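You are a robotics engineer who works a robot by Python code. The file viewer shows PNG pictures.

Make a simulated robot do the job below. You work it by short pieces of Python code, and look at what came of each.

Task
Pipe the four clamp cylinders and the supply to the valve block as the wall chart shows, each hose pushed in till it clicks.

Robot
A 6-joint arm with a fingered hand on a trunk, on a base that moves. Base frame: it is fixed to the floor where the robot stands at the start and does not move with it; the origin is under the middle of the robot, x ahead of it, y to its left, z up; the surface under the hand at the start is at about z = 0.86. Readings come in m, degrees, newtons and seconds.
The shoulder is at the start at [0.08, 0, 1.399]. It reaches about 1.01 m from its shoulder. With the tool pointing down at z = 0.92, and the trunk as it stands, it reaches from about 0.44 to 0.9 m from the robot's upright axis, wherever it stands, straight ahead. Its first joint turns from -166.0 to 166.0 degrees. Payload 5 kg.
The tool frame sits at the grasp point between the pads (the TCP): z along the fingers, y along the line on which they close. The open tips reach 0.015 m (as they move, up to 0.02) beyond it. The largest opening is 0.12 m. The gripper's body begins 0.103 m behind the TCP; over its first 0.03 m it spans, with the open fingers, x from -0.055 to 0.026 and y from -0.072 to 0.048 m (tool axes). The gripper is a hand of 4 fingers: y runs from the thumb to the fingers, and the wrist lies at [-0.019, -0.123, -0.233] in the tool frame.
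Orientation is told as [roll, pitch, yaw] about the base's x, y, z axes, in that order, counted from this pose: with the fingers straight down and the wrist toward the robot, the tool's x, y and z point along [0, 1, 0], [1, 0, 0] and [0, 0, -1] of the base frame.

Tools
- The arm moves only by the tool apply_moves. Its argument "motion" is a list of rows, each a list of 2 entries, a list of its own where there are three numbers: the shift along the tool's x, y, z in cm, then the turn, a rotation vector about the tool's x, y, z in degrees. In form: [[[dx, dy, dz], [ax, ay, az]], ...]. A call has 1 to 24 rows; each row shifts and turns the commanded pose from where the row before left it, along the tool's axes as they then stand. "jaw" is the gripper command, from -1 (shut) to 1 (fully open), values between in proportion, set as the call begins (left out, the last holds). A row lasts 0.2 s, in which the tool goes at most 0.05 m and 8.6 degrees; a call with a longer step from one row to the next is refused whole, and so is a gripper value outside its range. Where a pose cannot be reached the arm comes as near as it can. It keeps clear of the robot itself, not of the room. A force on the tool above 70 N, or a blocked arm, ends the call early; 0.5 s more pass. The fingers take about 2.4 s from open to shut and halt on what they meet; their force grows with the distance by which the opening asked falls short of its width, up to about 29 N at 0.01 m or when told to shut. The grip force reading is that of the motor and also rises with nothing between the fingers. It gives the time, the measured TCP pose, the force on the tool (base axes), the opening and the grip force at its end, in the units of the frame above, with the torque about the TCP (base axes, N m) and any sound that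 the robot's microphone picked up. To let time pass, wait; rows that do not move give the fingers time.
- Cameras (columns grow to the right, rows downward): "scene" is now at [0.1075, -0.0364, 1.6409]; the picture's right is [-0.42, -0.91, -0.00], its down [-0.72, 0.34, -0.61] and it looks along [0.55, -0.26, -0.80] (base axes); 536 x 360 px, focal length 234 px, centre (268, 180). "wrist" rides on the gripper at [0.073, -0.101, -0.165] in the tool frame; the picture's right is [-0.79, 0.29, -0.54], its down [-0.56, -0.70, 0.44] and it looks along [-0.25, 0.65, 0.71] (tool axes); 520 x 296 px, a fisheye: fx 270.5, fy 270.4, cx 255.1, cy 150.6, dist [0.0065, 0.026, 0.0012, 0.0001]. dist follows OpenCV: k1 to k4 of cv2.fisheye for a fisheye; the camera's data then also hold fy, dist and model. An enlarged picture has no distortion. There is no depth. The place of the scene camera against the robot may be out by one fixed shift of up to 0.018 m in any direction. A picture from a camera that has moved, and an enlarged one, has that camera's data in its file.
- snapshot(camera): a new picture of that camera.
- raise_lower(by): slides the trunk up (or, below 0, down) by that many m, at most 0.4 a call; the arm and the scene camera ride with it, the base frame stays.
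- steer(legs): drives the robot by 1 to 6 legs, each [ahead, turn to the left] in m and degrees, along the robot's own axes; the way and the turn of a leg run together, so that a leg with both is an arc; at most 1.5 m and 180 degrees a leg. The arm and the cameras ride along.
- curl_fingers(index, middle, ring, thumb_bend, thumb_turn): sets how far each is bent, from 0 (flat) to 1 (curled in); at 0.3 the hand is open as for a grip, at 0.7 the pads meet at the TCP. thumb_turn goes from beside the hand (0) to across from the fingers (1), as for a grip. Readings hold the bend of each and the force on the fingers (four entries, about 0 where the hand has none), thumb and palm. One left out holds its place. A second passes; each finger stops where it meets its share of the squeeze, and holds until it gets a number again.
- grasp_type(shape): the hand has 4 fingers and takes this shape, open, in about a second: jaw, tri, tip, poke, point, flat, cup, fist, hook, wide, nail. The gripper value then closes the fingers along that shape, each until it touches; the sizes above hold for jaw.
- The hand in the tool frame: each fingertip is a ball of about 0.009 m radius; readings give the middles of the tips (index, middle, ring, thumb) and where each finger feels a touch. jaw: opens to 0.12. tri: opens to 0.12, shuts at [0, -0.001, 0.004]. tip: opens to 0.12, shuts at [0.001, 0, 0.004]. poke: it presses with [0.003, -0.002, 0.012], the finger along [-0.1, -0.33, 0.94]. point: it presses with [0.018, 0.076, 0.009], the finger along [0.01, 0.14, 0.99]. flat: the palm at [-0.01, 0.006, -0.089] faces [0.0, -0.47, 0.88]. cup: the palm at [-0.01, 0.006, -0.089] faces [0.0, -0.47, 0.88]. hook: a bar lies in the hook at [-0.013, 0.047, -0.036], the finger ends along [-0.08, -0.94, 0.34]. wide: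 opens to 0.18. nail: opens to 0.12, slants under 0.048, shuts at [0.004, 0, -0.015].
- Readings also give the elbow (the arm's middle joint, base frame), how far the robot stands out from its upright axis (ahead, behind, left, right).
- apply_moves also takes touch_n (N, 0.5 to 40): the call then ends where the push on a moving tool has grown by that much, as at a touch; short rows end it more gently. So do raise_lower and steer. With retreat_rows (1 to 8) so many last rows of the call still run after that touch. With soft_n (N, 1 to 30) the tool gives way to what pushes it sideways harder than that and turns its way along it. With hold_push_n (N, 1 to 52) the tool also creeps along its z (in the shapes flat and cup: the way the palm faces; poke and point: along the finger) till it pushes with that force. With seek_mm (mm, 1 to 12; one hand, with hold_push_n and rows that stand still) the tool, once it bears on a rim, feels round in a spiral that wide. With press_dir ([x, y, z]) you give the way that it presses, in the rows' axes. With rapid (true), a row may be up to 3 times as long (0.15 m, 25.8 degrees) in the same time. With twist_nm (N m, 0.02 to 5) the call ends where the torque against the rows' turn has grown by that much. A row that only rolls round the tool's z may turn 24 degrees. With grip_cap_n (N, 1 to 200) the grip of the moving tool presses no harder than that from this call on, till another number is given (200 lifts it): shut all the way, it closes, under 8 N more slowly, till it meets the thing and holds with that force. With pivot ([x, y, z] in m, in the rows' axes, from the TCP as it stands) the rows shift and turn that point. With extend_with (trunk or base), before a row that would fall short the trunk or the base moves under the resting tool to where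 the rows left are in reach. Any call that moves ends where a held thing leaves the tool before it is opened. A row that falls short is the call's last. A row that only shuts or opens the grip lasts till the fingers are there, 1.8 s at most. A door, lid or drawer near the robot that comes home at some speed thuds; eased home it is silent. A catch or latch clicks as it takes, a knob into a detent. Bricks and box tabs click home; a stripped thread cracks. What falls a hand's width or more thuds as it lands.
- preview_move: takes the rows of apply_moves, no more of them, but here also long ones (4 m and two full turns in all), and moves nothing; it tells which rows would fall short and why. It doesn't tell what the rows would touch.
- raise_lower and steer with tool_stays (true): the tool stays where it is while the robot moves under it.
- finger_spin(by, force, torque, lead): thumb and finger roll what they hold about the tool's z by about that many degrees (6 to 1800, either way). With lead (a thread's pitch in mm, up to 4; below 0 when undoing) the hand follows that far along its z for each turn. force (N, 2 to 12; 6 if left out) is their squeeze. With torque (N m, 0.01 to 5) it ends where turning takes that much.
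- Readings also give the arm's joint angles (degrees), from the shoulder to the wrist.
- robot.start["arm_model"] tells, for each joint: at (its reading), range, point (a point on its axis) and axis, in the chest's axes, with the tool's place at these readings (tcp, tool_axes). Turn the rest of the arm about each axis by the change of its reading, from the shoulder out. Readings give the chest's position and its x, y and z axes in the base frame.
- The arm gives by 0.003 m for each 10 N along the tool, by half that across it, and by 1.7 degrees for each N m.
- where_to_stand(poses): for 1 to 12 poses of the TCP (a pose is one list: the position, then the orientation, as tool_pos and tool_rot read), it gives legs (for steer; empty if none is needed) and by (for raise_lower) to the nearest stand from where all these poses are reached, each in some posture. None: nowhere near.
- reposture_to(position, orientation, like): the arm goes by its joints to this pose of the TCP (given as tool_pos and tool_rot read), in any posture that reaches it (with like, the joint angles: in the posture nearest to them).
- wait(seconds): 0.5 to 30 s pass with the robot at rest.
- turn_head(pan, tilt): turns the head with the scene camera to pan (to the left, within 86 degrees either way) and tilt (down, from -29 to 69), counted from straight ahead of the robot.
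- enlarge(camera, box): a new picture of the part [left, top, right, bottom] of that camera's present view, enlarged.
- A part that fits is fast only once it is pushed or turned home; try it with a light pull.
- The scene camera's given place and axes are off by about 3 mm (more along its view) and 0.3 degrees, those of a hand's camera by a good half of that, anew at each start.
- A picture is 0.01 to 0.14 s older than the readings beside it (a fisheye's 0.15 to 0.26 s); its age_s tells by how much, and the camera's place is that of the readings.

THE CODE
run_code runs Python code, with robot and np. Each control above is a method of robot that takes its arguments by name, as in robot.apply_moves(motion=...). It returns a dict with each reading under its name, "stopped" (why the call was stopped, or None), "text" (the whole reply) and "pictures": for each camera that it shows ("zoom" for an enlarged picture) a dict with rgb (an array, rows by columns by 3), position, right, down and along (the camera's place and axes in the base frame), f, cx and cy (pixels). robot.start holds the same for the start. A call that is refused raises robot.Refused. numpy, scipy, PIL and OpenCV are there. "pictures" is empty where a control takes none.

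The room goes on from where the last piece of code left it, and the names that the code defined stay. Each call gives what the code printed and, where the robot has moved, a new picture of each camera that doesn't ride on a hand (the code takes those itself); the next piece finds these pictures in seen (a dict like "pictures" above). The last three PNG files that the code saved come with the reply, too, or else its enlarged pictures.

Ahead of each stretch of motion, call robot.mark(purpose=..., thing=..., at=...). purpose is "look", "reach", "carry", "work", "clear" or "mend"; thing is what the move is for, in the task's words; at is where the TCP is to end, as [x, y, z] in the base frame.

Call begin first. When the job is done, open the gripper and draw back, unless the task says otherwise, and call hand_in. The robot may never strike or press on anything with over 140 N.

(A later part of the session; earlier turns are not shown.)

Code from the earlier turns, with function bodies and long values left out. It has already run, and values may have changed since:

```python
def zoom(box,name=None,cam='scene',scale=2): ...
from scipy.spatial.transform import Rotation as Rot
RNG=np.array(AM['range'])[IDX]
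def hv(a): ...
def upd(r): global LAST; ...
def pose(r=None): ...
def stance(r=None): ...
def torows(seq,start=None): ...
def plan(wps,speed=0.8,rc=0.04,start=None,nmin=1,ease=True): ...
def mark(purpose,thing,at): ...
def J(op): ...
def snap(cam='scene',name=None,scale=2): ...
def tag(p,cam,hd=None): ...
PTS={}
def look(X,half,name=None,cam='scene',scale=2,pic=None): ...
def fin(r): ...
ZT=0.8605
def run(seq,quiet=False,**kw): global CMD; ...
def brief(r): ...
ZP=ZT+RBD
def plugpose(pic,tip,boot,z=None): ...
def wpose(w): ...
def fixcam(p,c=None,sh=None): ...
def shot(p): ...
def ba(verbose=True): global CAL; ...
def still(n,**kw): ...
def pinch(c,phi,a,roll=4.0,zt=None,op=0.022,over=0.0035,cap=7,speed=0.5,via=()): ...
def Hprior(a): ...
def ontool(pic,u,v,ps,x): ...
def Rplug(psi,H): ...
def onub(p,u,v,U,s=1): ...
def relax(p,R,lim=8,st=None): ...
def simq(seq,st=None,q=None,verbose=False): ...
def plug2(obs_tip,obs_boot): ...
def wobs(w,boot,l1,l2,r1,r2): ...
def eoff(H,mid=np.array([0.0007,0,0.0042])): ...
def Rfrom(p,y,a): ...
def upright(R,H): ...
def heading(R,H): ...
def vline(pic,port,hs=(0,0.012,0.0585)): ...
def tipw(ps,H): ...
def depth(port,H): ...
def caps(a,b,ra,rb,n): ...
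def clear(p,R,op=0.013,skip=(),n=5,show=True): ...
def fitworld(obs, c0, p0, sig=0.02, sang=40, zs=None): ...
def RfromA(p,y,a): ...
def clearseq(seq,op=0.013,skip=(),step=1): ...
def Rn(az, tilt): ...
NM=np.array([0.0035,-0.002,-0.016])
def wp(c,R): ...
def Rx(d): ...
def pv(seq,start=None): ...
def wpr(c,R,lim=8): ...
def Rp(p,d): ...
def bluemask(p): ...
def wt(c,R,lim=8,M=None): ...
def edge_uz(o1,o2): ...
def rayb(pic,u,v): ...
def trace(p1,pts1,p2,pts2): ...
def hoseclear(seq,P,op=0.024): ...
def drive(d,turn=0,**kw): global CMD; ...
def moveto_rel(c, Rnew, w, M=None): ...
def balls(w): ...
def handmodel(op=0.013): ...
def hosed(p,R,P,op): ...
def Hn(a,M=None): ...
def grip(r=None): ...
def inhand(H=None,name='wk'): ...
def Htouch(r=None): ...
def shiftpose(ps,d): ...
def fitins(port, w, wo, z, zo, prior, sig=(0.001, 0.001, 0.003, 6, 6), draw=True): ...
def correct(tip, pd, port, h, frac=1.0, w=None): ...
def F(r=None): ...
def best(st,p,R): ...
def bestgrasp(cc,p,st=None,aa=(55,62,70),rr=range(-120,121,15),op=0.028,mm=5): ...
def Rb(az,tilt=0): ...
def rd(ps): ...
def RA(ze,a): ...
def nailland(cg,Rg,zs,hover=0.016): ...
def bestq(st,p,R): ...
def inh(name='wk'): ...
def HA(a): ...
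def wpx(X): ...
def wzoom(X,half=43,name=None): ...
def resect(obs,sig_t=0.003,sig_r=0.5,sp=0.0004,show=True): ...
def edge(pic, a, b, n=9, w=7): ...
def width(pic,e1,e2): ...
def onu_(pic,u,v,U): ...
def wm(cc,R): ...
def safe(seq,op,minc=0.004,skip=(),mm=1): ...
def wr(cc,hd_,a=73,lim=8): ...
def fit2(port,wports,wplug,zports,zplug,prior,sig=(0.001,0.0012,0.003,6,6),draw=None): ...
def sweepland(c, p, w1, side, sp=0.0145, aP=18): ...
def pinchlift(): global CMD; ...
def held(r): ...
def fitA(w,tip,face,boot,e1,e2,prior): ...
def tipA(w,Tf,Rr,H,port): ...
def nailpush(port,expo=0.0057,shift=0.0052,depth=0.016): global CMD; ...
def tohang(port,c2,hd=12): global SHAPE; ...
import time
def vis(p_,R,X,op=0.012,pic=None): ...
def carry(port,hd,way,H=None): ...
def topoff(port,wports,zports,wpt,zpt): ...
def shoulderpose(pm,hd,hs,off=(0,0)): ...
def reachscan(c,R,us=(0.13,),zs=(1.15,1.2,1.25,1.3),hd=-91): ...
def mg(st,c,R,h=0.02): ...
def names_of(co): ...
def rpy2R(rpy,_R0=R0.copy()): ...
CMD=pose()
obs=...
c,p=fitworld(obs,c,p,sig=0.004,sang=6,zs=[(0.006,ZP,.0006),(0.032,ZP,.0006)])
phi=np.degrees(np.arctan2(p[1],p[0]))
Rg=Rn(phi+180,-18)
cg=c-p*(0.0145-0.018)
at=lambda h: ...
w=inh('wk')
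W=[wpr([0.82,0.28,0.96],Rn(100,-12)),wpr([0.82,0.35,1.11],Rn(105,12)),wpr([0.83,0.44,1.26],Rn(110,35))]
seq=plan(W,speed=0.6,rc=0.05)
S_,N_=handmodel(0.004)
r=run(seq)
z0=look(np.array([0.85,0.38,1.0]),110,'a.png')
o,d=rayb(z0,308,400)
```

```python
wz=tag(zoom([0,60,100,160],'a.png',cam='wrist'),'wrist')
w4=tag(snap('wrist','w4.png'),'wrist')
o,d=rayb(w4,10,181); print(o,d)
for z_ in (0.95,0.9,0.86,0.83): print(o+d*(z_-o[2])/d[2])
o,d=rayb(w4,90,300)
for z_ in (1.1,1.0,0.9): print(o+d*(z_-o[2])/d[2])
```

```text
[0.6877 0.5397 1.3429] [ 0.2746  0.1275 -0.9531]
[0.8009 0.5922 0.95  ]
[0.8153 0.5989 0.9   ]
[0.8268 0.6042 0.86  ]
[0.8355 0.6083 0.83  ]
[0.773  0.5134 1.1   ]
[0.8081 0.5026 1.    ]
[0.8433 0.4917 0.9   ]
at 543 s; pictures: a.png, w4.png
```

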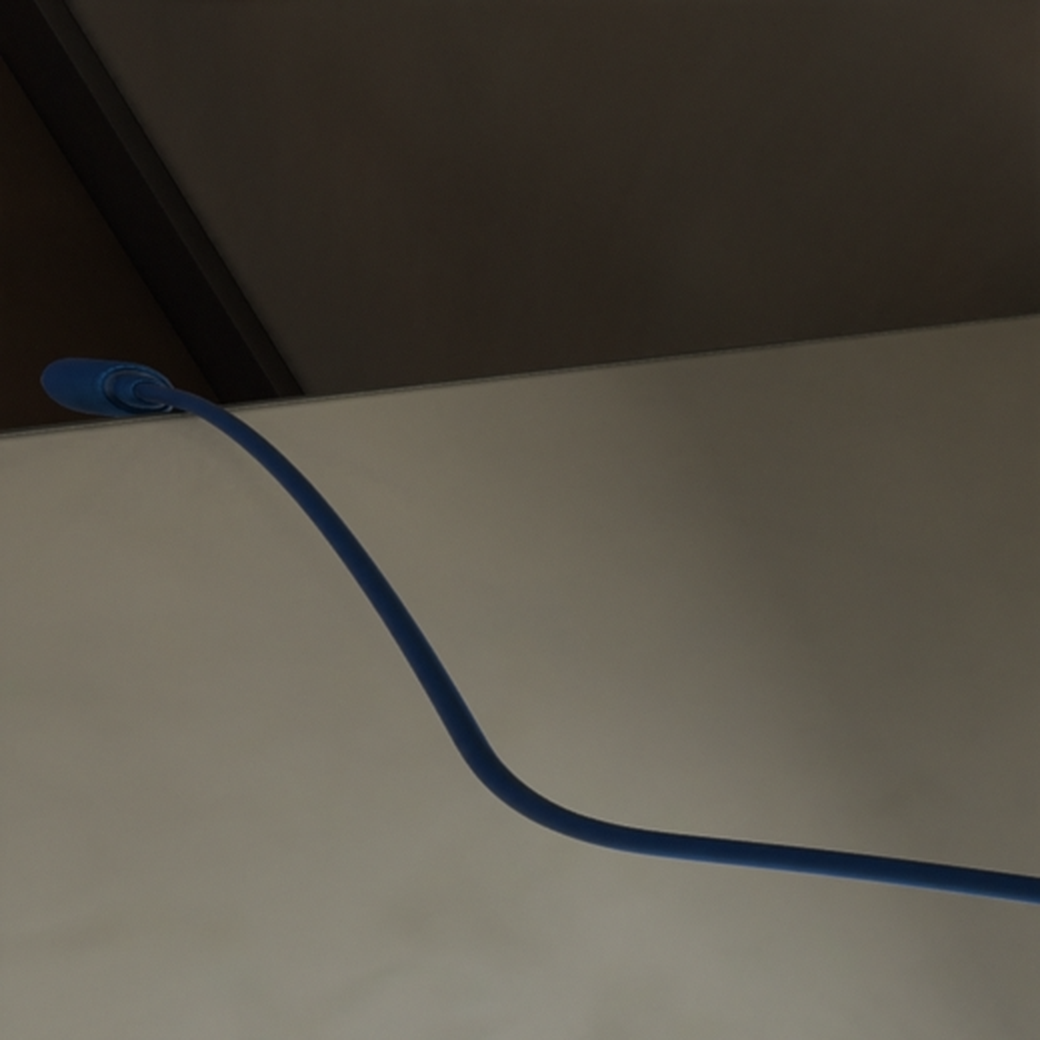

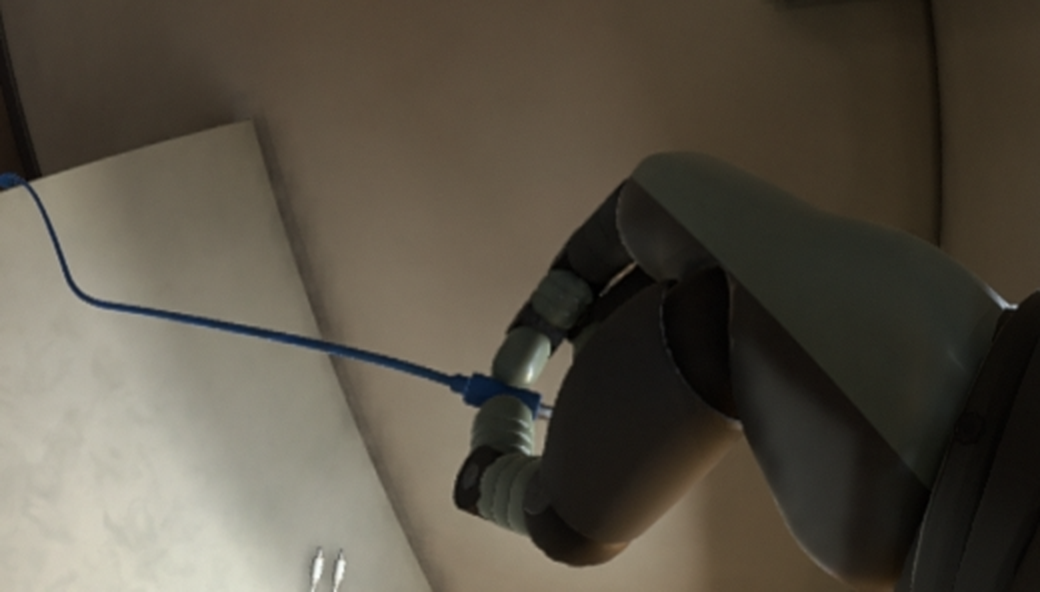

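```python
W=[wpr([0.80,0.48,1.30],Rn(110,45)),wpr([0.79,0.47,1.335],Rn(112,50)),wpr([0.80,0.40,1.335],Rn(115,50)),wpr([0.82,0.33,1.32],Rn(118,50))]
seq=plan(W,speed=0.3,rc=0.03); safe(seq,0.004,minc=0.004)
XX=np.concatenate([S_[:,:3]@R.T+p_ for p_,R in seq]); rr=np.tile(S_[:,3],len(seq)); print('top',(XX[:,2]+rr).max(),'max u',(XX[:,0]+rr).max(),'top beyond 0.83',(XX[:,2]+rr)[XX[:,0]+rr>0.83].max())
r=run(seq); grip(r); print(held(r))
w4=tag(snap('wrist','w4.png'),'wrist'); z0=look(np.array([0.85,0.38,1.0]),110,'a.png')
```

```text
{'n': 18, 'margin': 10.7, 'err': 0.0, 'step': 2.9, 'elbowz': 1.175, 'wristz': 1.492, 'wall': 0.432, 'q': array([-113.4,   66.8,   91.9,  -34.9, -103.9,  -49.2])}
  min clearance 40 mm palm-shelf at row 17 of 18
top 1.5467160782857157 max u 0.8739744599347067 top beyond 0.83 1.4324964349195852
t 544.5 p [0.8121 0.461  1.2834] F [-0.8  0.3  0.2] grip 8.9 q [-125.7   72.3   72.5  -44.6 -103.1  -27.8] stop: None [('out of reach, approached as far as the arm can', "row 5 (row 5: the arm would meet the robot's body; short by 0.007 m and 1.0 degrees)")]
  err mm [-16.4 142.9 -29. ] deg 10.32
  t 544.5 open 4.7 ff 7.4 0.0 7.5 palm 0.0 grip 8.9 | [  4.5  10.5 -14.9] d [-0.9 -7.4  1.5] | [  3.3 -15.7 -17. ] d [-0.6  8.5  1.5]  []
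True
at 545 s; pictures: scene, w4.png, a.png
```

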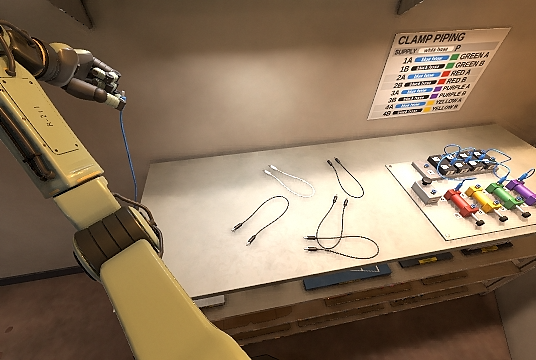

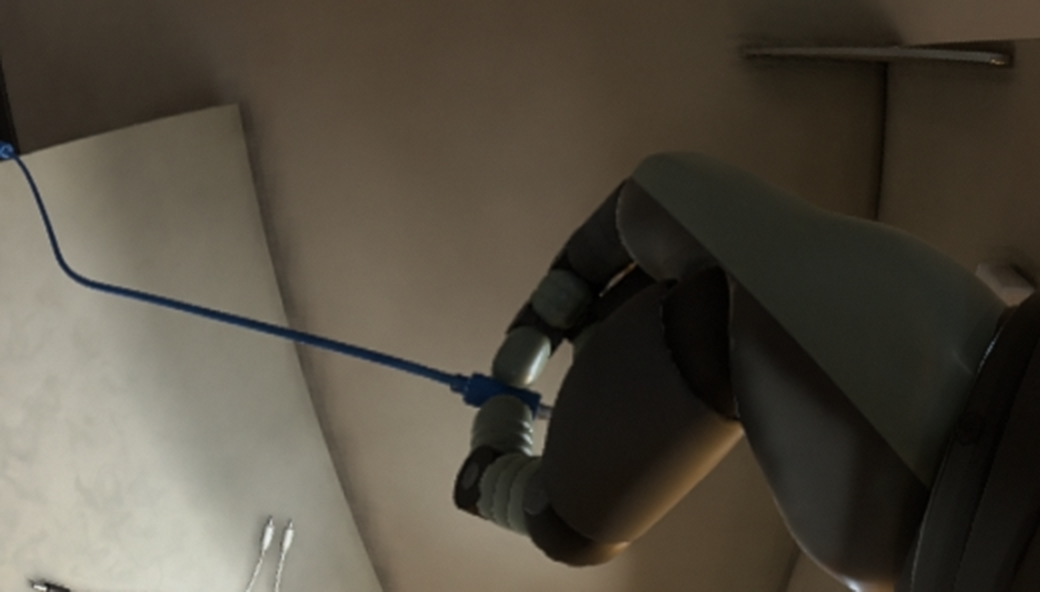

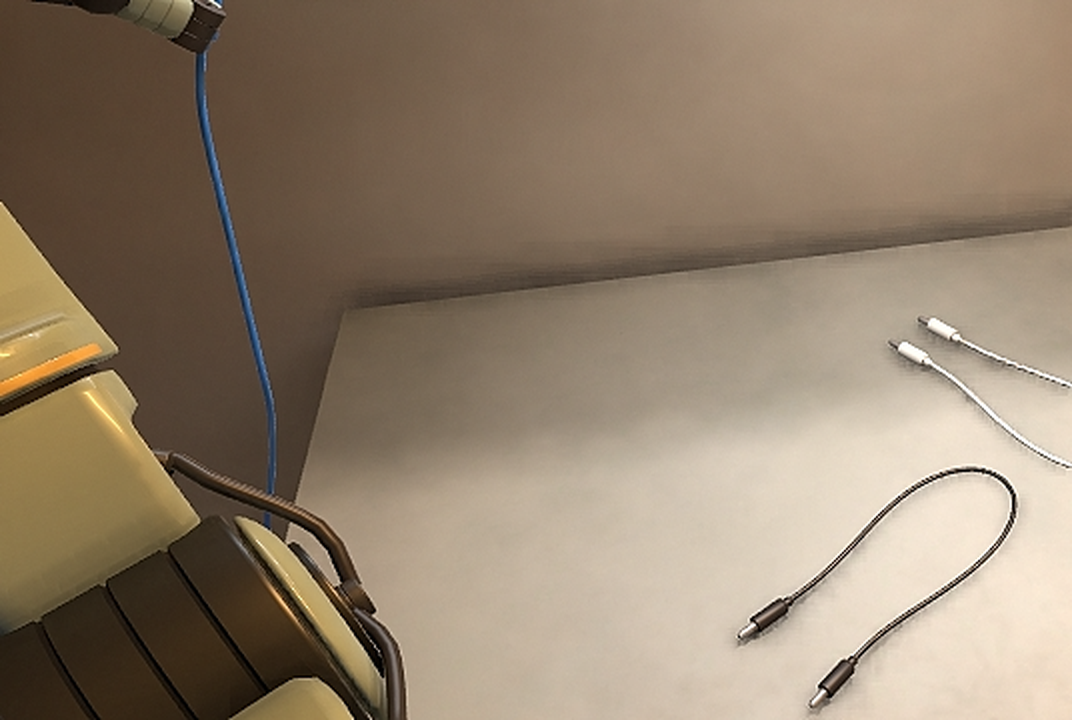

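```python
def short(r): return any('out of reach' in k for k in r)
def run(seq,quiet=False,**kw):
    global CMD
    rows=torows(seq,CMD)
    k=int(np.ceil(len(rows)/24)); n=int(np.ceil(len(rows)/k))
    for i in range(0,len(rows),n):
        r=upd(robot.apply_moves(motion=rows[i:i+n],**kw))
        if short(r) and not r['stopped']: r['stopped']='fell short'
        if r['stopped']: break
    CMD=pose() if (r['stopped'] or 'hold_push_n' in kw or 'soft_n' in kw) else seq[-1]
    if not quiet or short(r):
        brief(r); p,R=pose(); print('  err mm',np.round((p-seq[-1][0])*1000,1),'deg %.2f'%np.degrees(Rot.from_matrix(R.T@seq[-1][1]).magnitude()))
    return r
print([l for l in r['text'].split('\n') if 'reach' in l or 'command' in l]); print(short(r))
CMD=pose()
W=[wpr([0.81,0.455,1.325],Rn(112,42)),wpr([0.805,0.42,1.345],Rn(114,45)),wpr([0.81,0.33,1.335],Rn(118,48))]
seq=plan(W,speed=0.3,rc=0.03); safe(seq,0.004,minc=0.004)
pr=robot.preview_move(motion=torows(seq,CMD)); print(pr['text'][:400])
```

```text
["out of reach, approached as far as the arm can: row 5 (row 5: the arm would meet the robot's body; short by 0.007 m and 1.0 degrees)"]
True
{'n': 13, 'margin': 8.2, 'err': 0.0, 'step': 2.5, 'elbowz': 1.189, 'wristz': 1.511, 'wall': 0.461, 'q': array([-113.1,   69. ,   91.9,  -33.9, -106.8,  -49. ])}
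  min clearance 31 mm curled-shelf at row 5 of 13
every row is in reach
fingertips at the last pose, as now bent (base frame): [[0.886, -0.009, 1.332], [0.87, 0.02, 1.38], [0.868, 0.011, 1.402], [0.861, -0.011, 1.335]]
at 545 s; pictures: scene
```

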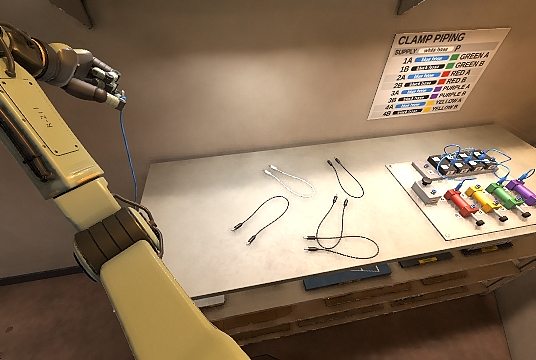

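```python
r=run(seq); grip(r); print(held(r))
w4=tag(snap('wrist','w4.png'),'wrist'); z0=look(np.array([0.85,0.38,1.0]),110,'a.png')
```

```text
t 548.0 p [0.818  0.3173 1.325 ] F [ 0.4 -0.5 -0.1] grip 9.1 q [-113.    68.4   92.8  -33.7 -106.8  -49.2] stop: None []
  err mm [-0.4 -1.1 -1.9] deg 0.28
  t 548.0 open 4.7 ff 7.4 0.1 7.5 palm 0.0 grip 9.1 | [  4.8   9.  -15.3] d [-0.7 -6.5  2.5] | [  3.3 -15.7 -17. ] d [-0.7  8.8  1.9]  []
True
at 548 s; pictures: scene, w4.png, a.png
```

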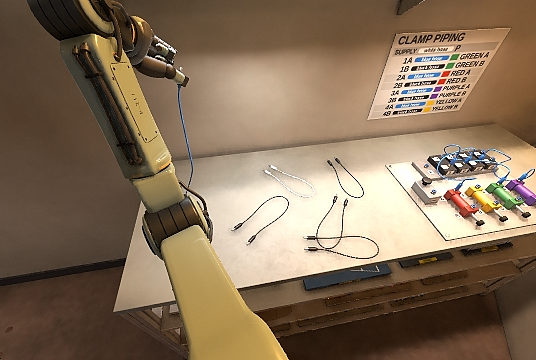

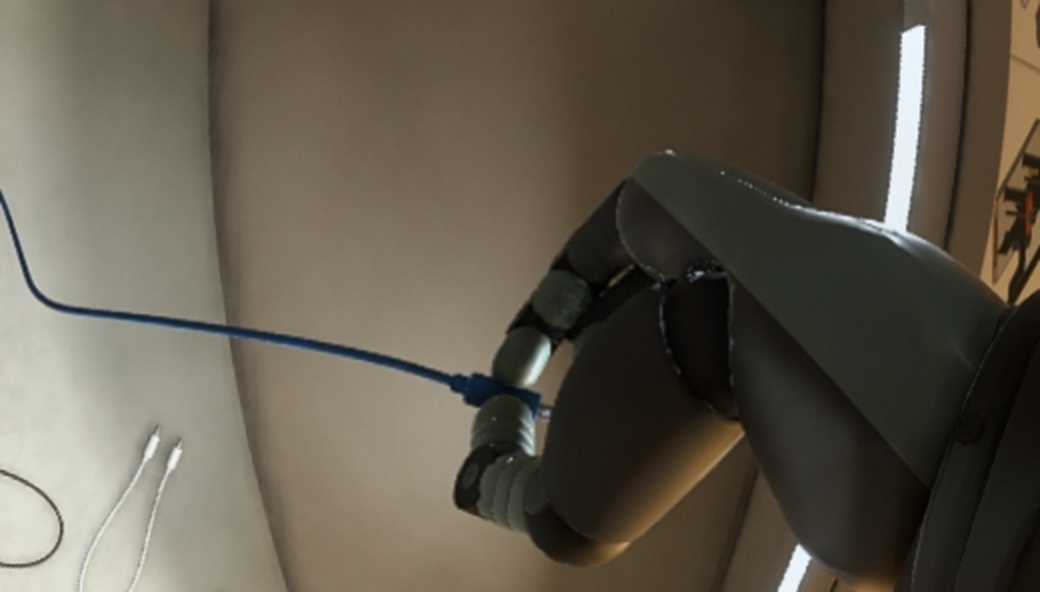

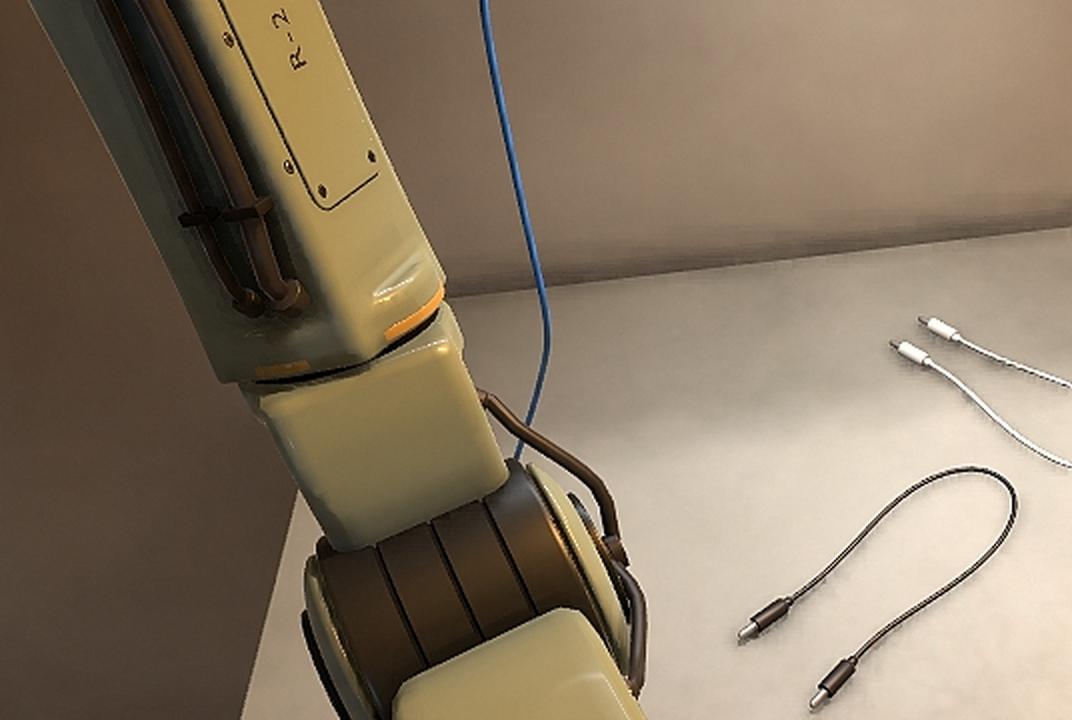

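```python
Rl=Rn(152,-18); cl=np.array([0.815,0.275,ZP])
W=[wpr([0.80,0.30,1.24],Rn(122,35)),wpr([0.72,0.30,1.09],Rn(135,10)),wpr([0.70,0.30,0.97],Rn(148,-10)),wpr([0.75,0.29,0.91],Rl,5),wp([cl[0],cl[1],ZT+0.021],Rl)]
seq=plan(W,speed=0.5,rc=0.04); safe(seq,0.004,minc=0.004)
pr=robot.preview_move(motion=torows(seq,CMD)[:24]); print(pr['text'][:200])
mark('mend','last blue hose: lay it with its plug pointing to the back',W[-1][0])
r=run(seq); grip(r); print(held(r))
time.sleep(0.2); z0=look(np.array([0.78,0.33,ZP]),90,'a.png'); w4=tag(snap('wrist','w4.png'),'wrist')
```

```text
{'n': 25, 'margin': 4.9, 'err': 0.0, 'step': 11.0, 'elbowz': 1.017, 'wristz': 1.488, 'wall': 0.273, 'q': array([-85. ,  57.8,  33.1,  40.6, -90.6, -61. ])}
  min clearance 11 mm ttip-table at row 24 of 25
every row is in reach
fingertips at the last pose, as now bent (base frame): [[0.862, -0.051, 0.882], [0.873, -0.083, 0.929], [0.886, -0.104, 0.93], [0.845, -0.068, 0.883]]
t 554.4 p [0.8172 0.2766 0.8637] F [ 0.5 -0.2  0.1] grip 9.0 q [-85.   59.   30.3  40.9 -89.5 -62.2] stop: None []
  err mm [ 2.7 -0.9 -1.5] deg 0.36
  t 554.4 open 4.6 ff 7.5 0.0 7.3 palm 0.1 grip 9.0 | [  4.8   9.  -15.3] d [ 0.4 -5.9  1.9] | [  3.3 -15.7 -17. ] d [0.8 8.2 2.9]  []
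True
at 554 s; pictures: scene, a.png, w4.png
```

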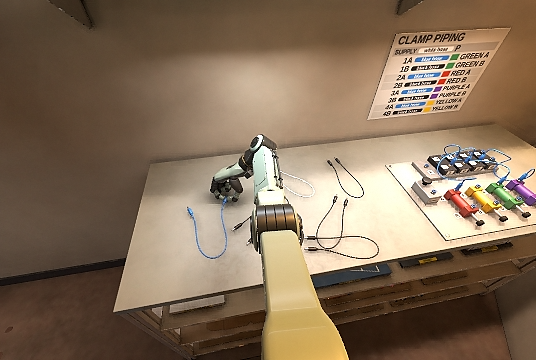

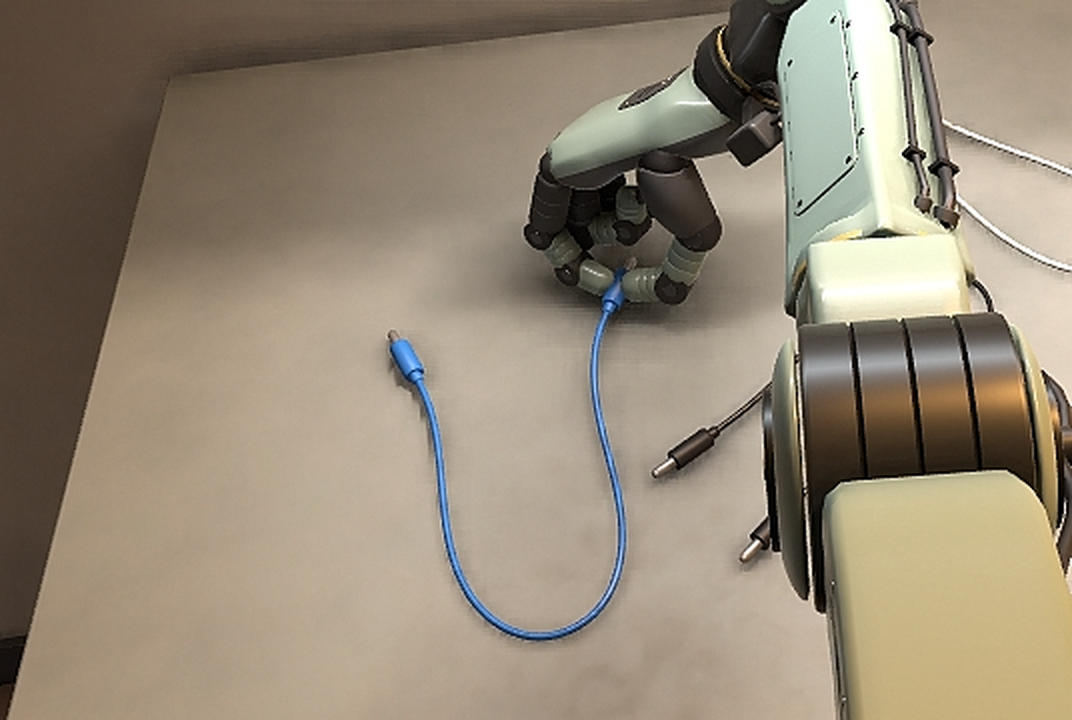

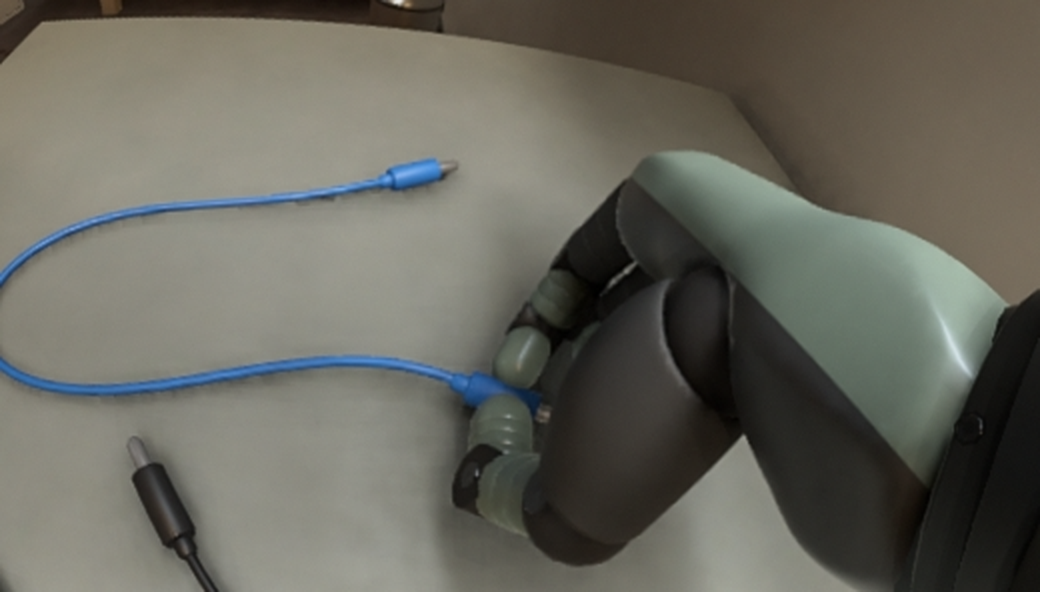

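```python
r=run([(CMD[0]+[0,0,-0.002*k],CMD[1]) for k in range(1,6)],touch_n=2.5,quiet=True); fin(r)
pa,Ra=CMD
mark('clear','plug of the last blue hose',pa+[0,0,0.03])
r=run([(pa+[0,0,0.0005],Ra)]*2+[(pa+[0,0,0.002],Ra),(pa+[0,0,0.01],Ra),(pa+[0,0,0.025],Ra)],jaw=J(0.022),quiet=True); fin(r)
time.sleep(0.3); w=tag(zoom([185,140,325,280],'wk.png',cam='wrist'),'wrist'); z1=look(np.array([0.80,0.29,ZP]),25,'b.png')
```

```text
tips [0.0048, 0.009, -0.0153] [0.0033, -0.0157, -0.017] ff [7.6, 0.0, 0.0, 0.1, 7.5, 0.0] touch [[0.005, 0.0035, -0.0131], None, None, [0.0044, -0.0068, -0.0136]] open 0.0046 grip 9.2 F [ 0.3 -0.3  1.2] z 0.8704 0.8714 t 555.7 None []
  tips [0.0042, 0.0196, -0.0155] [0.0027, -0.0211, -0.0158] ff [0.0, 0.1, 0.0, 0.1, 0.0, 0.1] touch None open 0.022 grip 0.1 F [-0.8  0.2  0.6] z 0.8946 0.8943 t 557.9 None []
at 558 s; pictures: scene, wk.png, b.png
```

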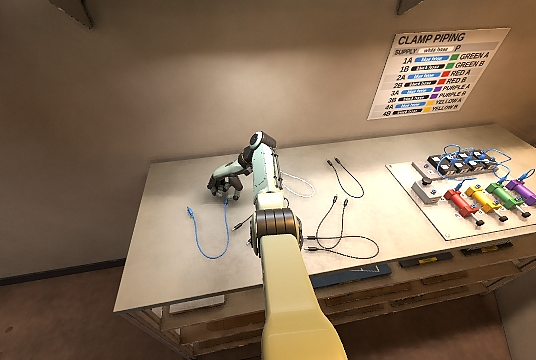

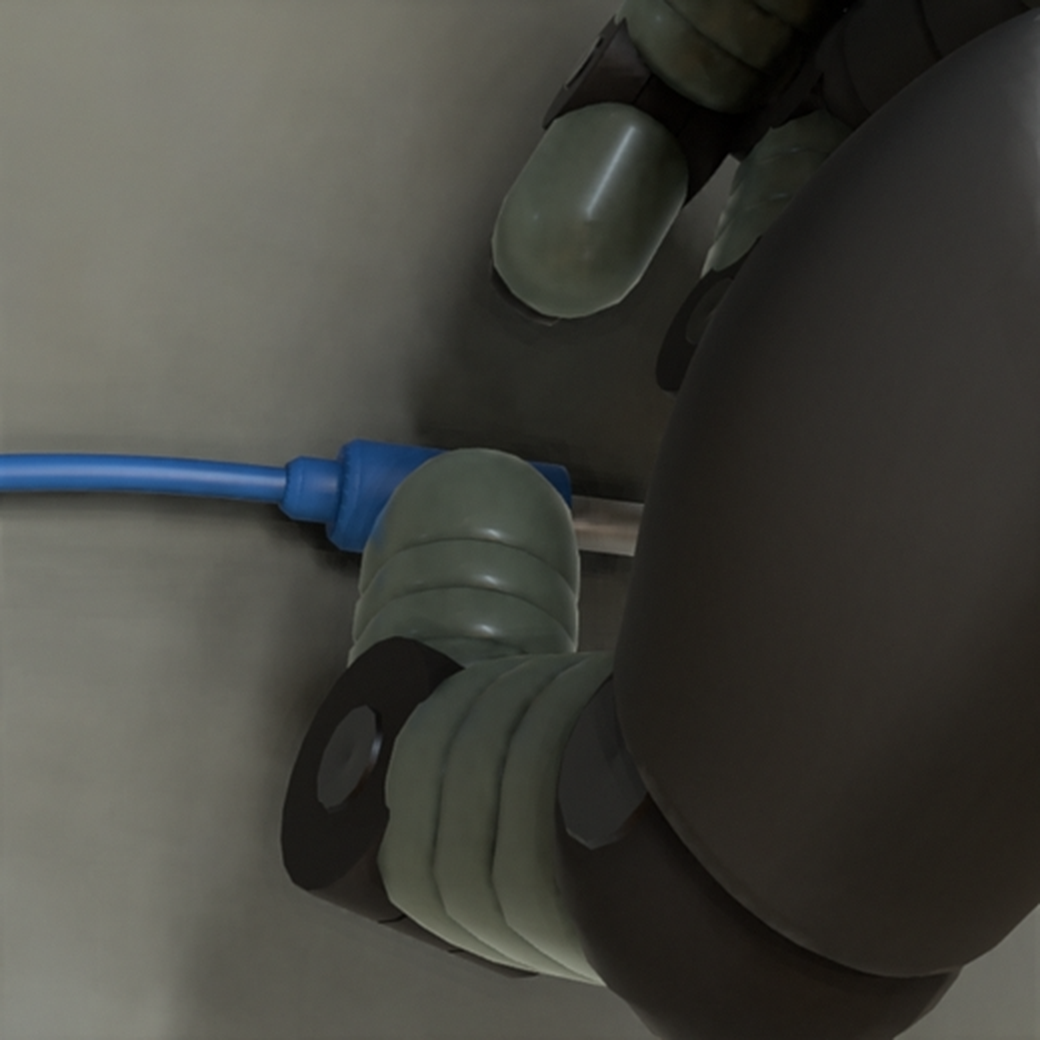

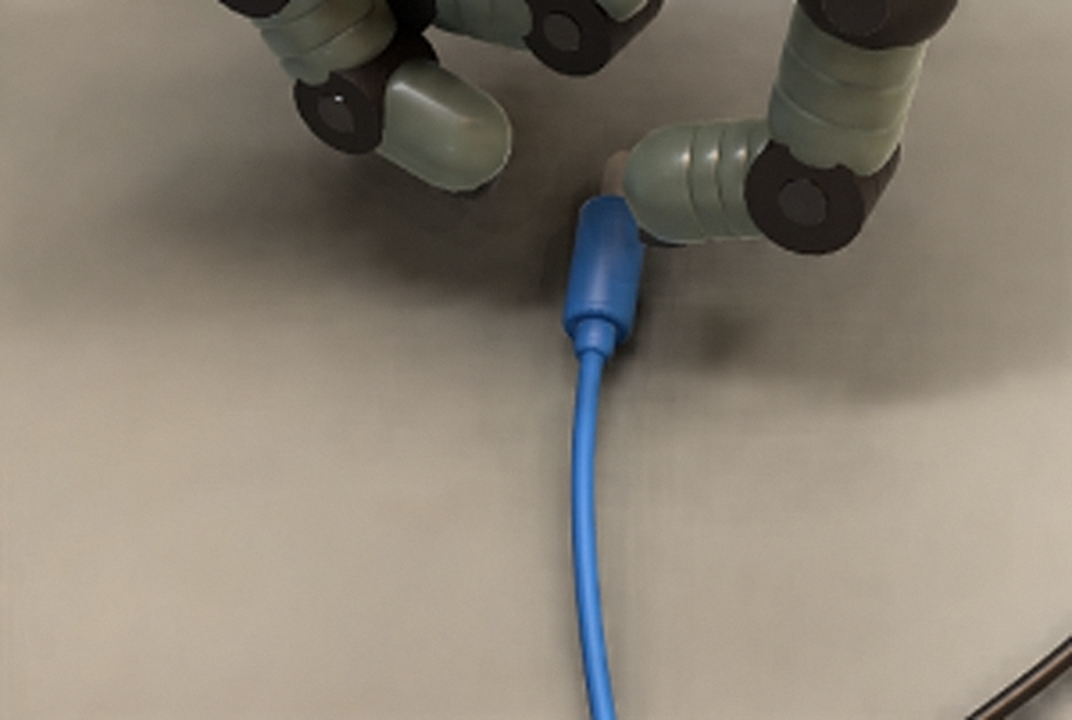

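```python
obs=[(w,'pt',288,487,0.0),(w,'pt',565,523,0.032)]+[(w,'sil',*q,0.0061) for q in ((358,440),(440,449),(560,465),(340,549))]
c,p=fitworld(obs,cl,hv(-10),sig=0.01,sang=15,zs=[(0.006,ZP,.0006),(0.032,ZP,.0006)])
phi=np.degrees(np.arctan2(p[1],p[0])); st=stance()
print([(dv,mg((st[0],c[1]+dv,st[2],st[3]),c,Rn(phi,-18),0.024)) for dv in (st[1]-c[1],0.05,0.1,0.15,0.2)])
Rg=Rn(phi,-18); cg=c+p*(0.0145-0.018)
W=[wp(cg+[0,0,0.045],Rn(110,-18)),wp(cg+[0,0,0.045],Rn(50,-18)),wp(cg+[0,0,0.024],Rg)]
seq=plan(W,speed=0.9,rc=0.03); print(simq(seq)); clearseq(seq,0.022)
```

```text
C [0.815  0.2746 0.8668] p [ 0.9775 -0.2063  0.0444] az -11.9 el 2.5 sd mm [0.8 0.9 0.4] deg [1.3 1.4] maxres 1.6
[(np.float64(-0.00028198383513106107), 8), (0.05, 9), (0.1, 10), (0.15, 13), (0.2, 15)]
{'n': 23, 'margin': 7.4, 'err': 0.0, 'step': 9.6, 'elbowz': 0.988, 'wristz': 1.111, 'wall': 0.279, 'q': array([-110.1,   44.6,   60.9,  -42.4, -107.6,  114.9])}
  min clearance 20 mm ttip-table at row 22 of 23
at 558 s; pictures: none, as the robot has not moved
```

```python
def pv(seq):
    rows=torows(seq,CMD); 
    if len(rows)>24: rows=torows(seq[1::2] if len(seq)%2==0 else seq[::2],CMD)
    t=robot.preview_move(motion=rows[:24])['text']; print(t.split('\n')[0][:300]); assert t.startswith('every row'), 'preview'
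safe(seq,0.022); pv(seq)
mark('reach','plug of the last blue hose',cg)
r=run(seq+[seq[-1]]); time.sleep(0.3)
w1=tag(zoom([185,140,325,280],'w1.png',cam='wrist'),'wrist')
```

```text
{'n': 23, 'margin': 7.4, 'err': 0.0, 'step': 9.6, 'elbowz': 0.988, 'wristz': 1.111, 'wall': 0.279, 'q': array([-110.1,   44.6,   60.9,  -42.4, -107.6,  114.9])}
  min clearance 20 mm ttip-table at row 22 of 23
every row is in reach
t 563.0 p [0.815  0.2731 0.8731] F [ 0.3  1.  -0.6] grip 0.2 q [-110.1   44.9   60.   -42.5 -107.1  115.7] stop: None []
  err mm [ 2.3  0.  -1.2] deg 0.50
at 563 s; pictures: scene, w1.png
```

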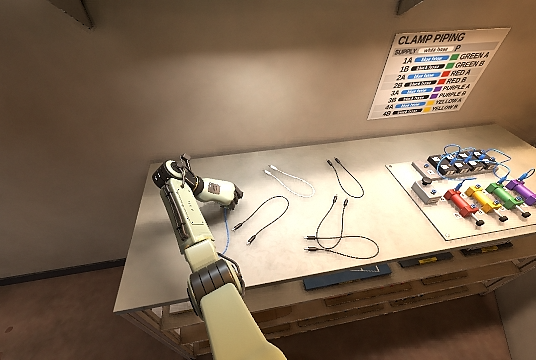

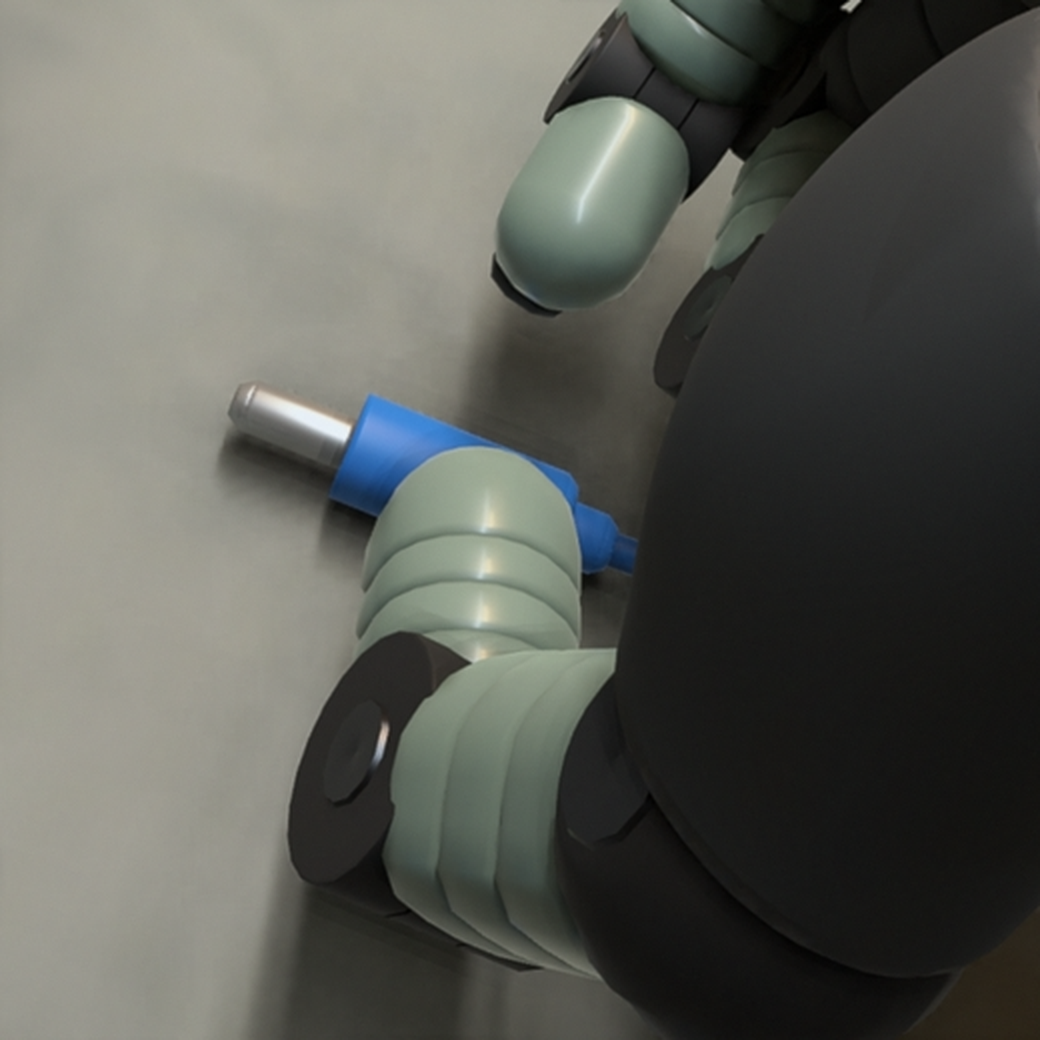

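```python
obs=[(w1,'pt',234,400,0.0465),(w1,'pt',351,447,0.032),(w1,'pt',612,547,0.0)]+[(w1,'sil',*q,0.0061) for q in ((372,395),(470,434),(570,474),(329,498),(375,516))]
c,p=fitworld(obs,c,hv(phi),sig=0.004,sang=5,zs=[(0.006,ZP,.0006),(0.032,ZP,.0006)])
r=sweepland(c,p,w1,0)
if r['stopped'] and 'force on the tool changed' in r['stopped']:
    r=pinchlift(); print(held(r))
time.sleep(0.2); w=inh('wk')
```

```text
C [0.8159 0.2744 0.8666] p [ 0.983  -0.1836 -0.0035] az -10.6 el -0.2 sd mm [0.8 0.9 0.4] deg [0.5 1.8] maxres 0.7
  tips [0.0042, 0.0196, -0.0155] [0.0027, -0.0211, -0.0158] ff [0.0, 0.0, 0.0, 0.0, 0.1, 0.0] touch None open 0.0221 grip 0.0 F [-0.3  0.3  1.2] z 0.8724 0.8725 t 564.0 None []
  tips [0.0042, 0.0196, -0.0155] [0.0031, -0.0214, -0.0175] ff [0.1, 0.0, 0.1, 0.1, 0.4, 0.0] touch [None, None, None, [-0.0026, -0.0142, -0.008]] open 0.0227 grip 0.2 F [-0.1 -0.4  0.1] z 0.8687 0.8706 t 565.4 stopped in row 4: the force on the tool changed by as much as was asked; the commanded pose now lies on the row's line, as far along as the tool got []
  tips [0.0053, 0.0094, -0.015] [0.0032, -0.0156, -0.0178] ff [6.0, 0.1, 0.1, 0.0, 5.5, 0.0] touch [[0.0032, 0.0046, -0.0134], None, None, [0.0019, -0.0078, -0.0138]] open 0.0069 grip 5.6 F [0.1 0.3 2.5] z 0.8687 0.8709 t 567.3 None []
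  t 568.5 open 6.1 ff 3.2 0.1 3.2 palm 0.0 grip 4.0 | [  5.3   9.4 -15. ] d [-1.6 -6.4  2. ] | [  2.9 -15.9 -16.9] d [0.9 8.  2.4]  []
True
at 569 s; pictures: scene, wk.png
```

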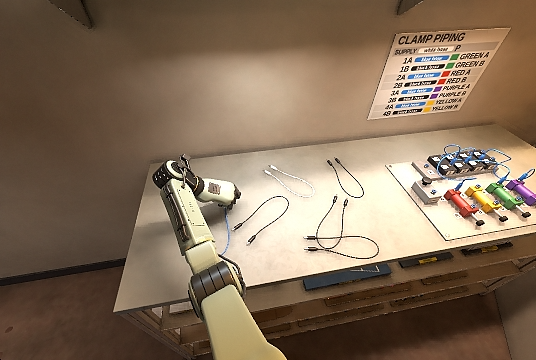

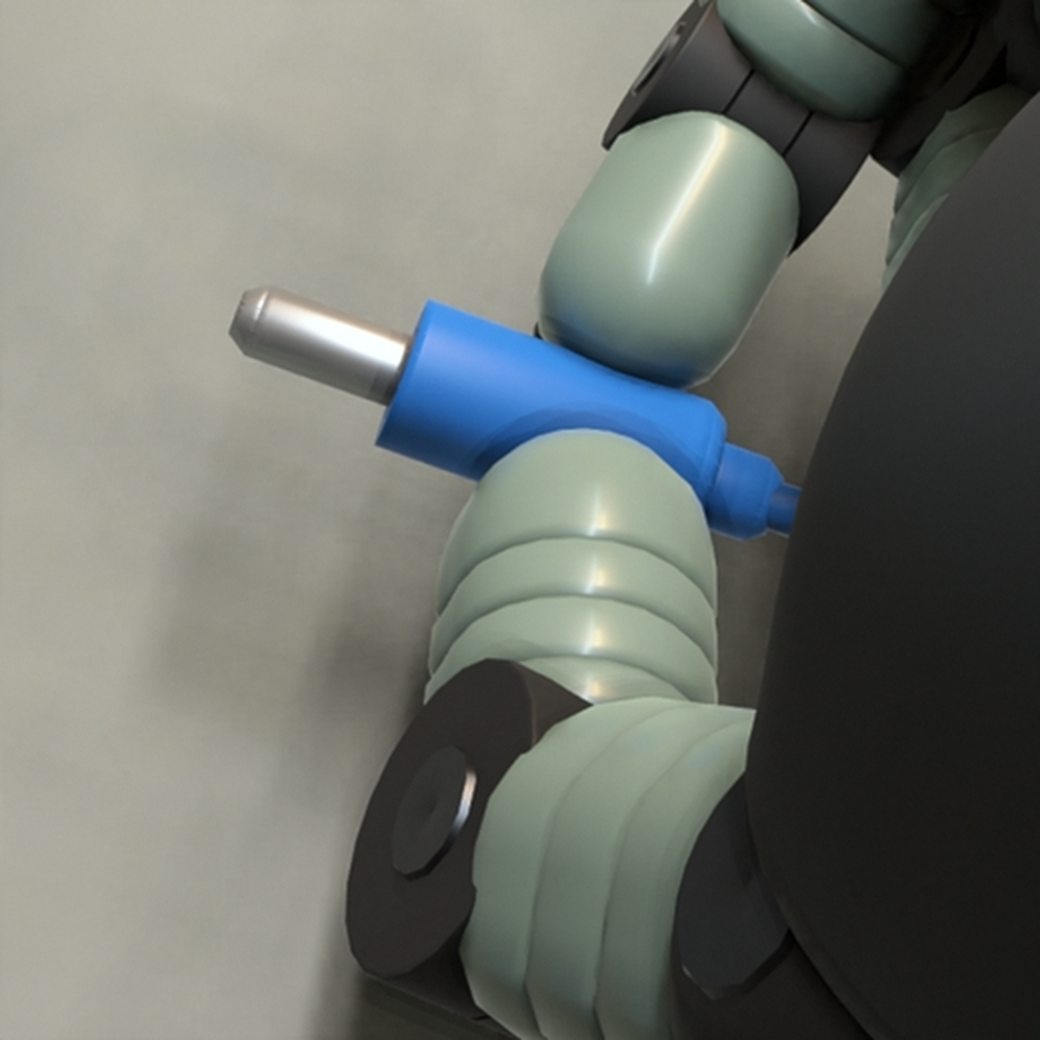

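```python
vb=stance()[1]
W=[wpr([0.81,0.275,0.96],Rn(0,-12)),wpr([0.79,0.28,1.12],Rn(45,12)),wpr([0.76,0.25,1.27],Rn(90,50)),wpr([0.66,0.08,1.315],RA(-62,12)),wpr([0.43,vb-0.50,1.30],RA(-48,10)),wpr([0.41,vb-0.455,1.07],RA(-42,10))]
seq=plan(W,speed=0.75,rc=0.06); safe(seq,0.004,minc=0.004); pv(seq)
mark('carry','last blue hose to yellow A',PTS['yA']+[0,0,0.04])
r=run(seq); grip(r); print(held(r))
time.sleep(0.2); w=inh('wk')
```

```text
{'n': 43, 'margin': -5.4, 'err': 0.0, 'step': 11.9, 'elbowz': 1.026, 'wristz': 1.41, 'wall': 0.37, 'q': array([  -7.1,    5.3,  134.1,   76.4,  -88.9, -123.7])}
  min clearance 29 mm ttip-table at row 0 of 43
Traceback (most recent call last):
  File "code292", line 4, in <module>
    seq=plan(W,speed=0.75,rc=0.06); safe(seq,0.004,minc=0.004); pv(seq)
                                    ~~~~^^^^^^^^^^^^^^^^^^^^^^
  File "code211", line 4, in safe
    assert s_['margin']>=mm and s_['err']<0.002 and d>=minc and s_['elbowz']>0.95, 'unsafe path'
           ^^^^^^^^^^^^^^^^^^^^^^^^^^^^^^^^^^^^^^^^^^^^^^^^^^^^^^^^^^^^^^^^^^^^^^
AssertionError: unsafe path
at 569 s; pictures: none, as the robot has not moved
```

```python
print(RNG); simq(seq,verbose=True)
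```

```text
[[-164.  164.]
 [ -66.  124.]
 [   2.  147.]
 [-164.  164.]
 [-115.  115.]
 [-172.  172.]]
[0.812 0.275 0.884] [-110.   43.   65.  -43. -108.  110.] 0.0
[0.812 0.274 0.907] [-110.   42.   72.  -43. -108.  103.] 0.0
[0.812 0.273 0.933] [-110.   41.   78.  -44. -107.   94.] 0.0
[0.81  0.273 0.956] [-110.   40.   82.  -45. -107.   86.] 0.0
[0.808 0.273 0.977] [-110.   41.   85.  -46. -107.   77.] 0.0
[0.805 0.273 0.997] [-110.   41.   87.  -48. -107.   69.] 0.0
[0.803 0.273 1.017] [-111.   42.   90.  -48. -107.   61.] 0.0
[0.8   0.272 1.036] [-111.   43.   92.  -49. -107.   53.] 0.0
[0.798 0.272 1.056] [-111.   43.   94.  -49. -107.   45.] 0.0
[0.795 0.272 1.075] [-111.   44.   96.  -49. -107.   38.] 0.0
[0.793 0.271 1.095] [-111.   46.   97.  -49. -107.   30.] 0.0
[0.79  0.269 1.114] [-111.   47.   98.  -50. -107.   22.] 0.0
[0.787 0.266 1.133] [-111.   49.   98.  -51. -107.   14.] 0.0
[0.783 0.262 1.151] [-112.   50.   98.  -52. -108.    7.] 0.0
[0.78  0.257 1.168] [-112.   52.   98.  -53. -108.   -1.] 0.0
[0.777 0.253 1.186] [-112.   53.   98.  -55. -108.   -8.] 0.0
[0.773 0.249 1.204] [-113.   55.   98.  -56. -108.  -16.] 0.0
[0.77  0.245 1.222] [-113.   56.   98.  -57. -108.  -23.] 0.0
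[0.767 0.24  1.24 ] [-113.   57.   98.  -58. -107.  -31.] 0.0
[0.76  0.229 1.256] [-113.   57.  101.  -58. -107.  -39.] 0.0
[0.748 0.209 1.269] [-112.   55.  106.  -57. -105.  -48.] 0.0
[0.734 0.183 1.279] [-110.   53.  114.  -54. -104.  -57.] 0.0
[0.718 0.154 1.288] [-107.   50.  121.  -50. -103.  -65.] 0.0
[0.702 0.125 1.297] [-104.   48.  128.  -44. -103.  -73.] 0.0
[0.685 0.095 1.306] [ -99.   46.  135.  -37. -104.  -80.] 0.0
[0.666 0.065 1.311] [ -93.   45.  141.  -28. -106.  -84.] 0.0
[0.645 0.034 1.313] [ -86.   45.  145.  -19. -109.  -86.] 0.0
[0.623 0.005 1.312] [ -78.   45.  149.  -10. -113.  -85.] 0.0
[ 0.601 -0.024  1.311] [ -69.   45.  151.    1. -115.  -83.] 0.0
[ 0.58  -0.054  1.309] [ -60.   45.  152.   13. -115.  -79.] 0.0
[ 0.558 -0.083  1.308] [ -50.   44.  152.   25. -114.  -76.] 0.0
[ 0.536 -0.112  1.307] [ -41.   44.  151.   36. -111.  -75.] 0.0
[ 0.514 -0.142  1.305] [ -32.   43.  149.   45. -107.  -75.] 0.0
[ 0.492 -0.171  1.304] [ -24.   42.  146.   54. -103.  -77.] 0.0
[ 0.47  -0.2    1.301] [ -18.   42.  142.   61. -100.  -81.] 0.0
[ 0.449 -0.223  1.284] [-12.  39. 139.  67. -97. -86.] 0.0
[ 0.438 -0.226  1.25 ] [-10.  33. 138.  70. -95. -92.] 0.0
[ 0.435 -0.219  1.214] [-10.  27. 139.  71. -93. -98.] 0.0
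[ 0.432 -0.212  1.178] [  -9.   21.  138.   73.  -92. -104.] 0.0
[ 0.429 -0.205  1.142] [  -8.   15.  138.   74.  -91. -110.] 0.0
[ 0.426 -0.197  1.106] [  -8.   10.  136.   75.  -90. -117.] 0.0
[ 0.424 -0.192  1.08 ] [  -7.    6.  135.   76.  -89. -122.] 0.0
[ 0.423 -0.19   1.071] [  -7.    5.  134.   76.  -89. -124.] 0.0
at 569 s; pictures: none, as the robot has not moved
```

```python
def liftpath(way,vb):
    return way+[wpr([0.70,vb-0.30,1.315],RA(-62,12)),wpr([0.58,vb-0.48,1.31],RA(-55,12)),wpr([0.43,vb-0.52,1.29],RA(-48,10)),wpr([0.41,vb-0.455,1.07],RA(-42,10))]
W=liftpath([wpr([0.81,0.275,0.96],Rn(0,-12)),wpr([0.79,0.28,1.12],Rn(45,12)),wpr([0.78,0.24,1.275],Rn(90,50))],vb)
seq=plan(W,speed=0.8,rc=0.06); safe(seq,0.004,minc=0.004); pv(seq)
mark('carry','last blue hose to yellow A',PTS['yA']+[0,0,0.04])
r=run(seq); grip(r); print(held(r))
time.sleep(0.2); w=inh('wk')
```

```text
{'n': 41, 'margin': 7.1, 'err': 0.0, 'step': 9.6, 'elbowz': 1.028, 'wristz': 1.422, 'wall': 0.371, 'q': array([  -7.1,    5.3,  134.1,   76.4,  -88.9, -123.7])}
  min clearance 30 mm ttip-table at row 0 of 41
every row is in reach
t 578.8 p [ 0.4263 -0.1929  1.071 ] F [-0.4  0.4  0.1] grip 4.6 q [  -7.9    6.1  134.    75.5  -89.  -123. ] stop: None []
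  err mm [ 2.8 -2.7  0.3] deg 0.59
  t 578.8 open 4.1 ff 3.8 0.0 3.9 palm 0.0 grip 4.6 | [  4.4  10.1 -14.2] d [-1.4 -7.   2.7] | [  3.4 -15.6 -15.8] d [0.3 8.3 2.5]  []
True
at 579 s; pictures: scene, wk.png
```

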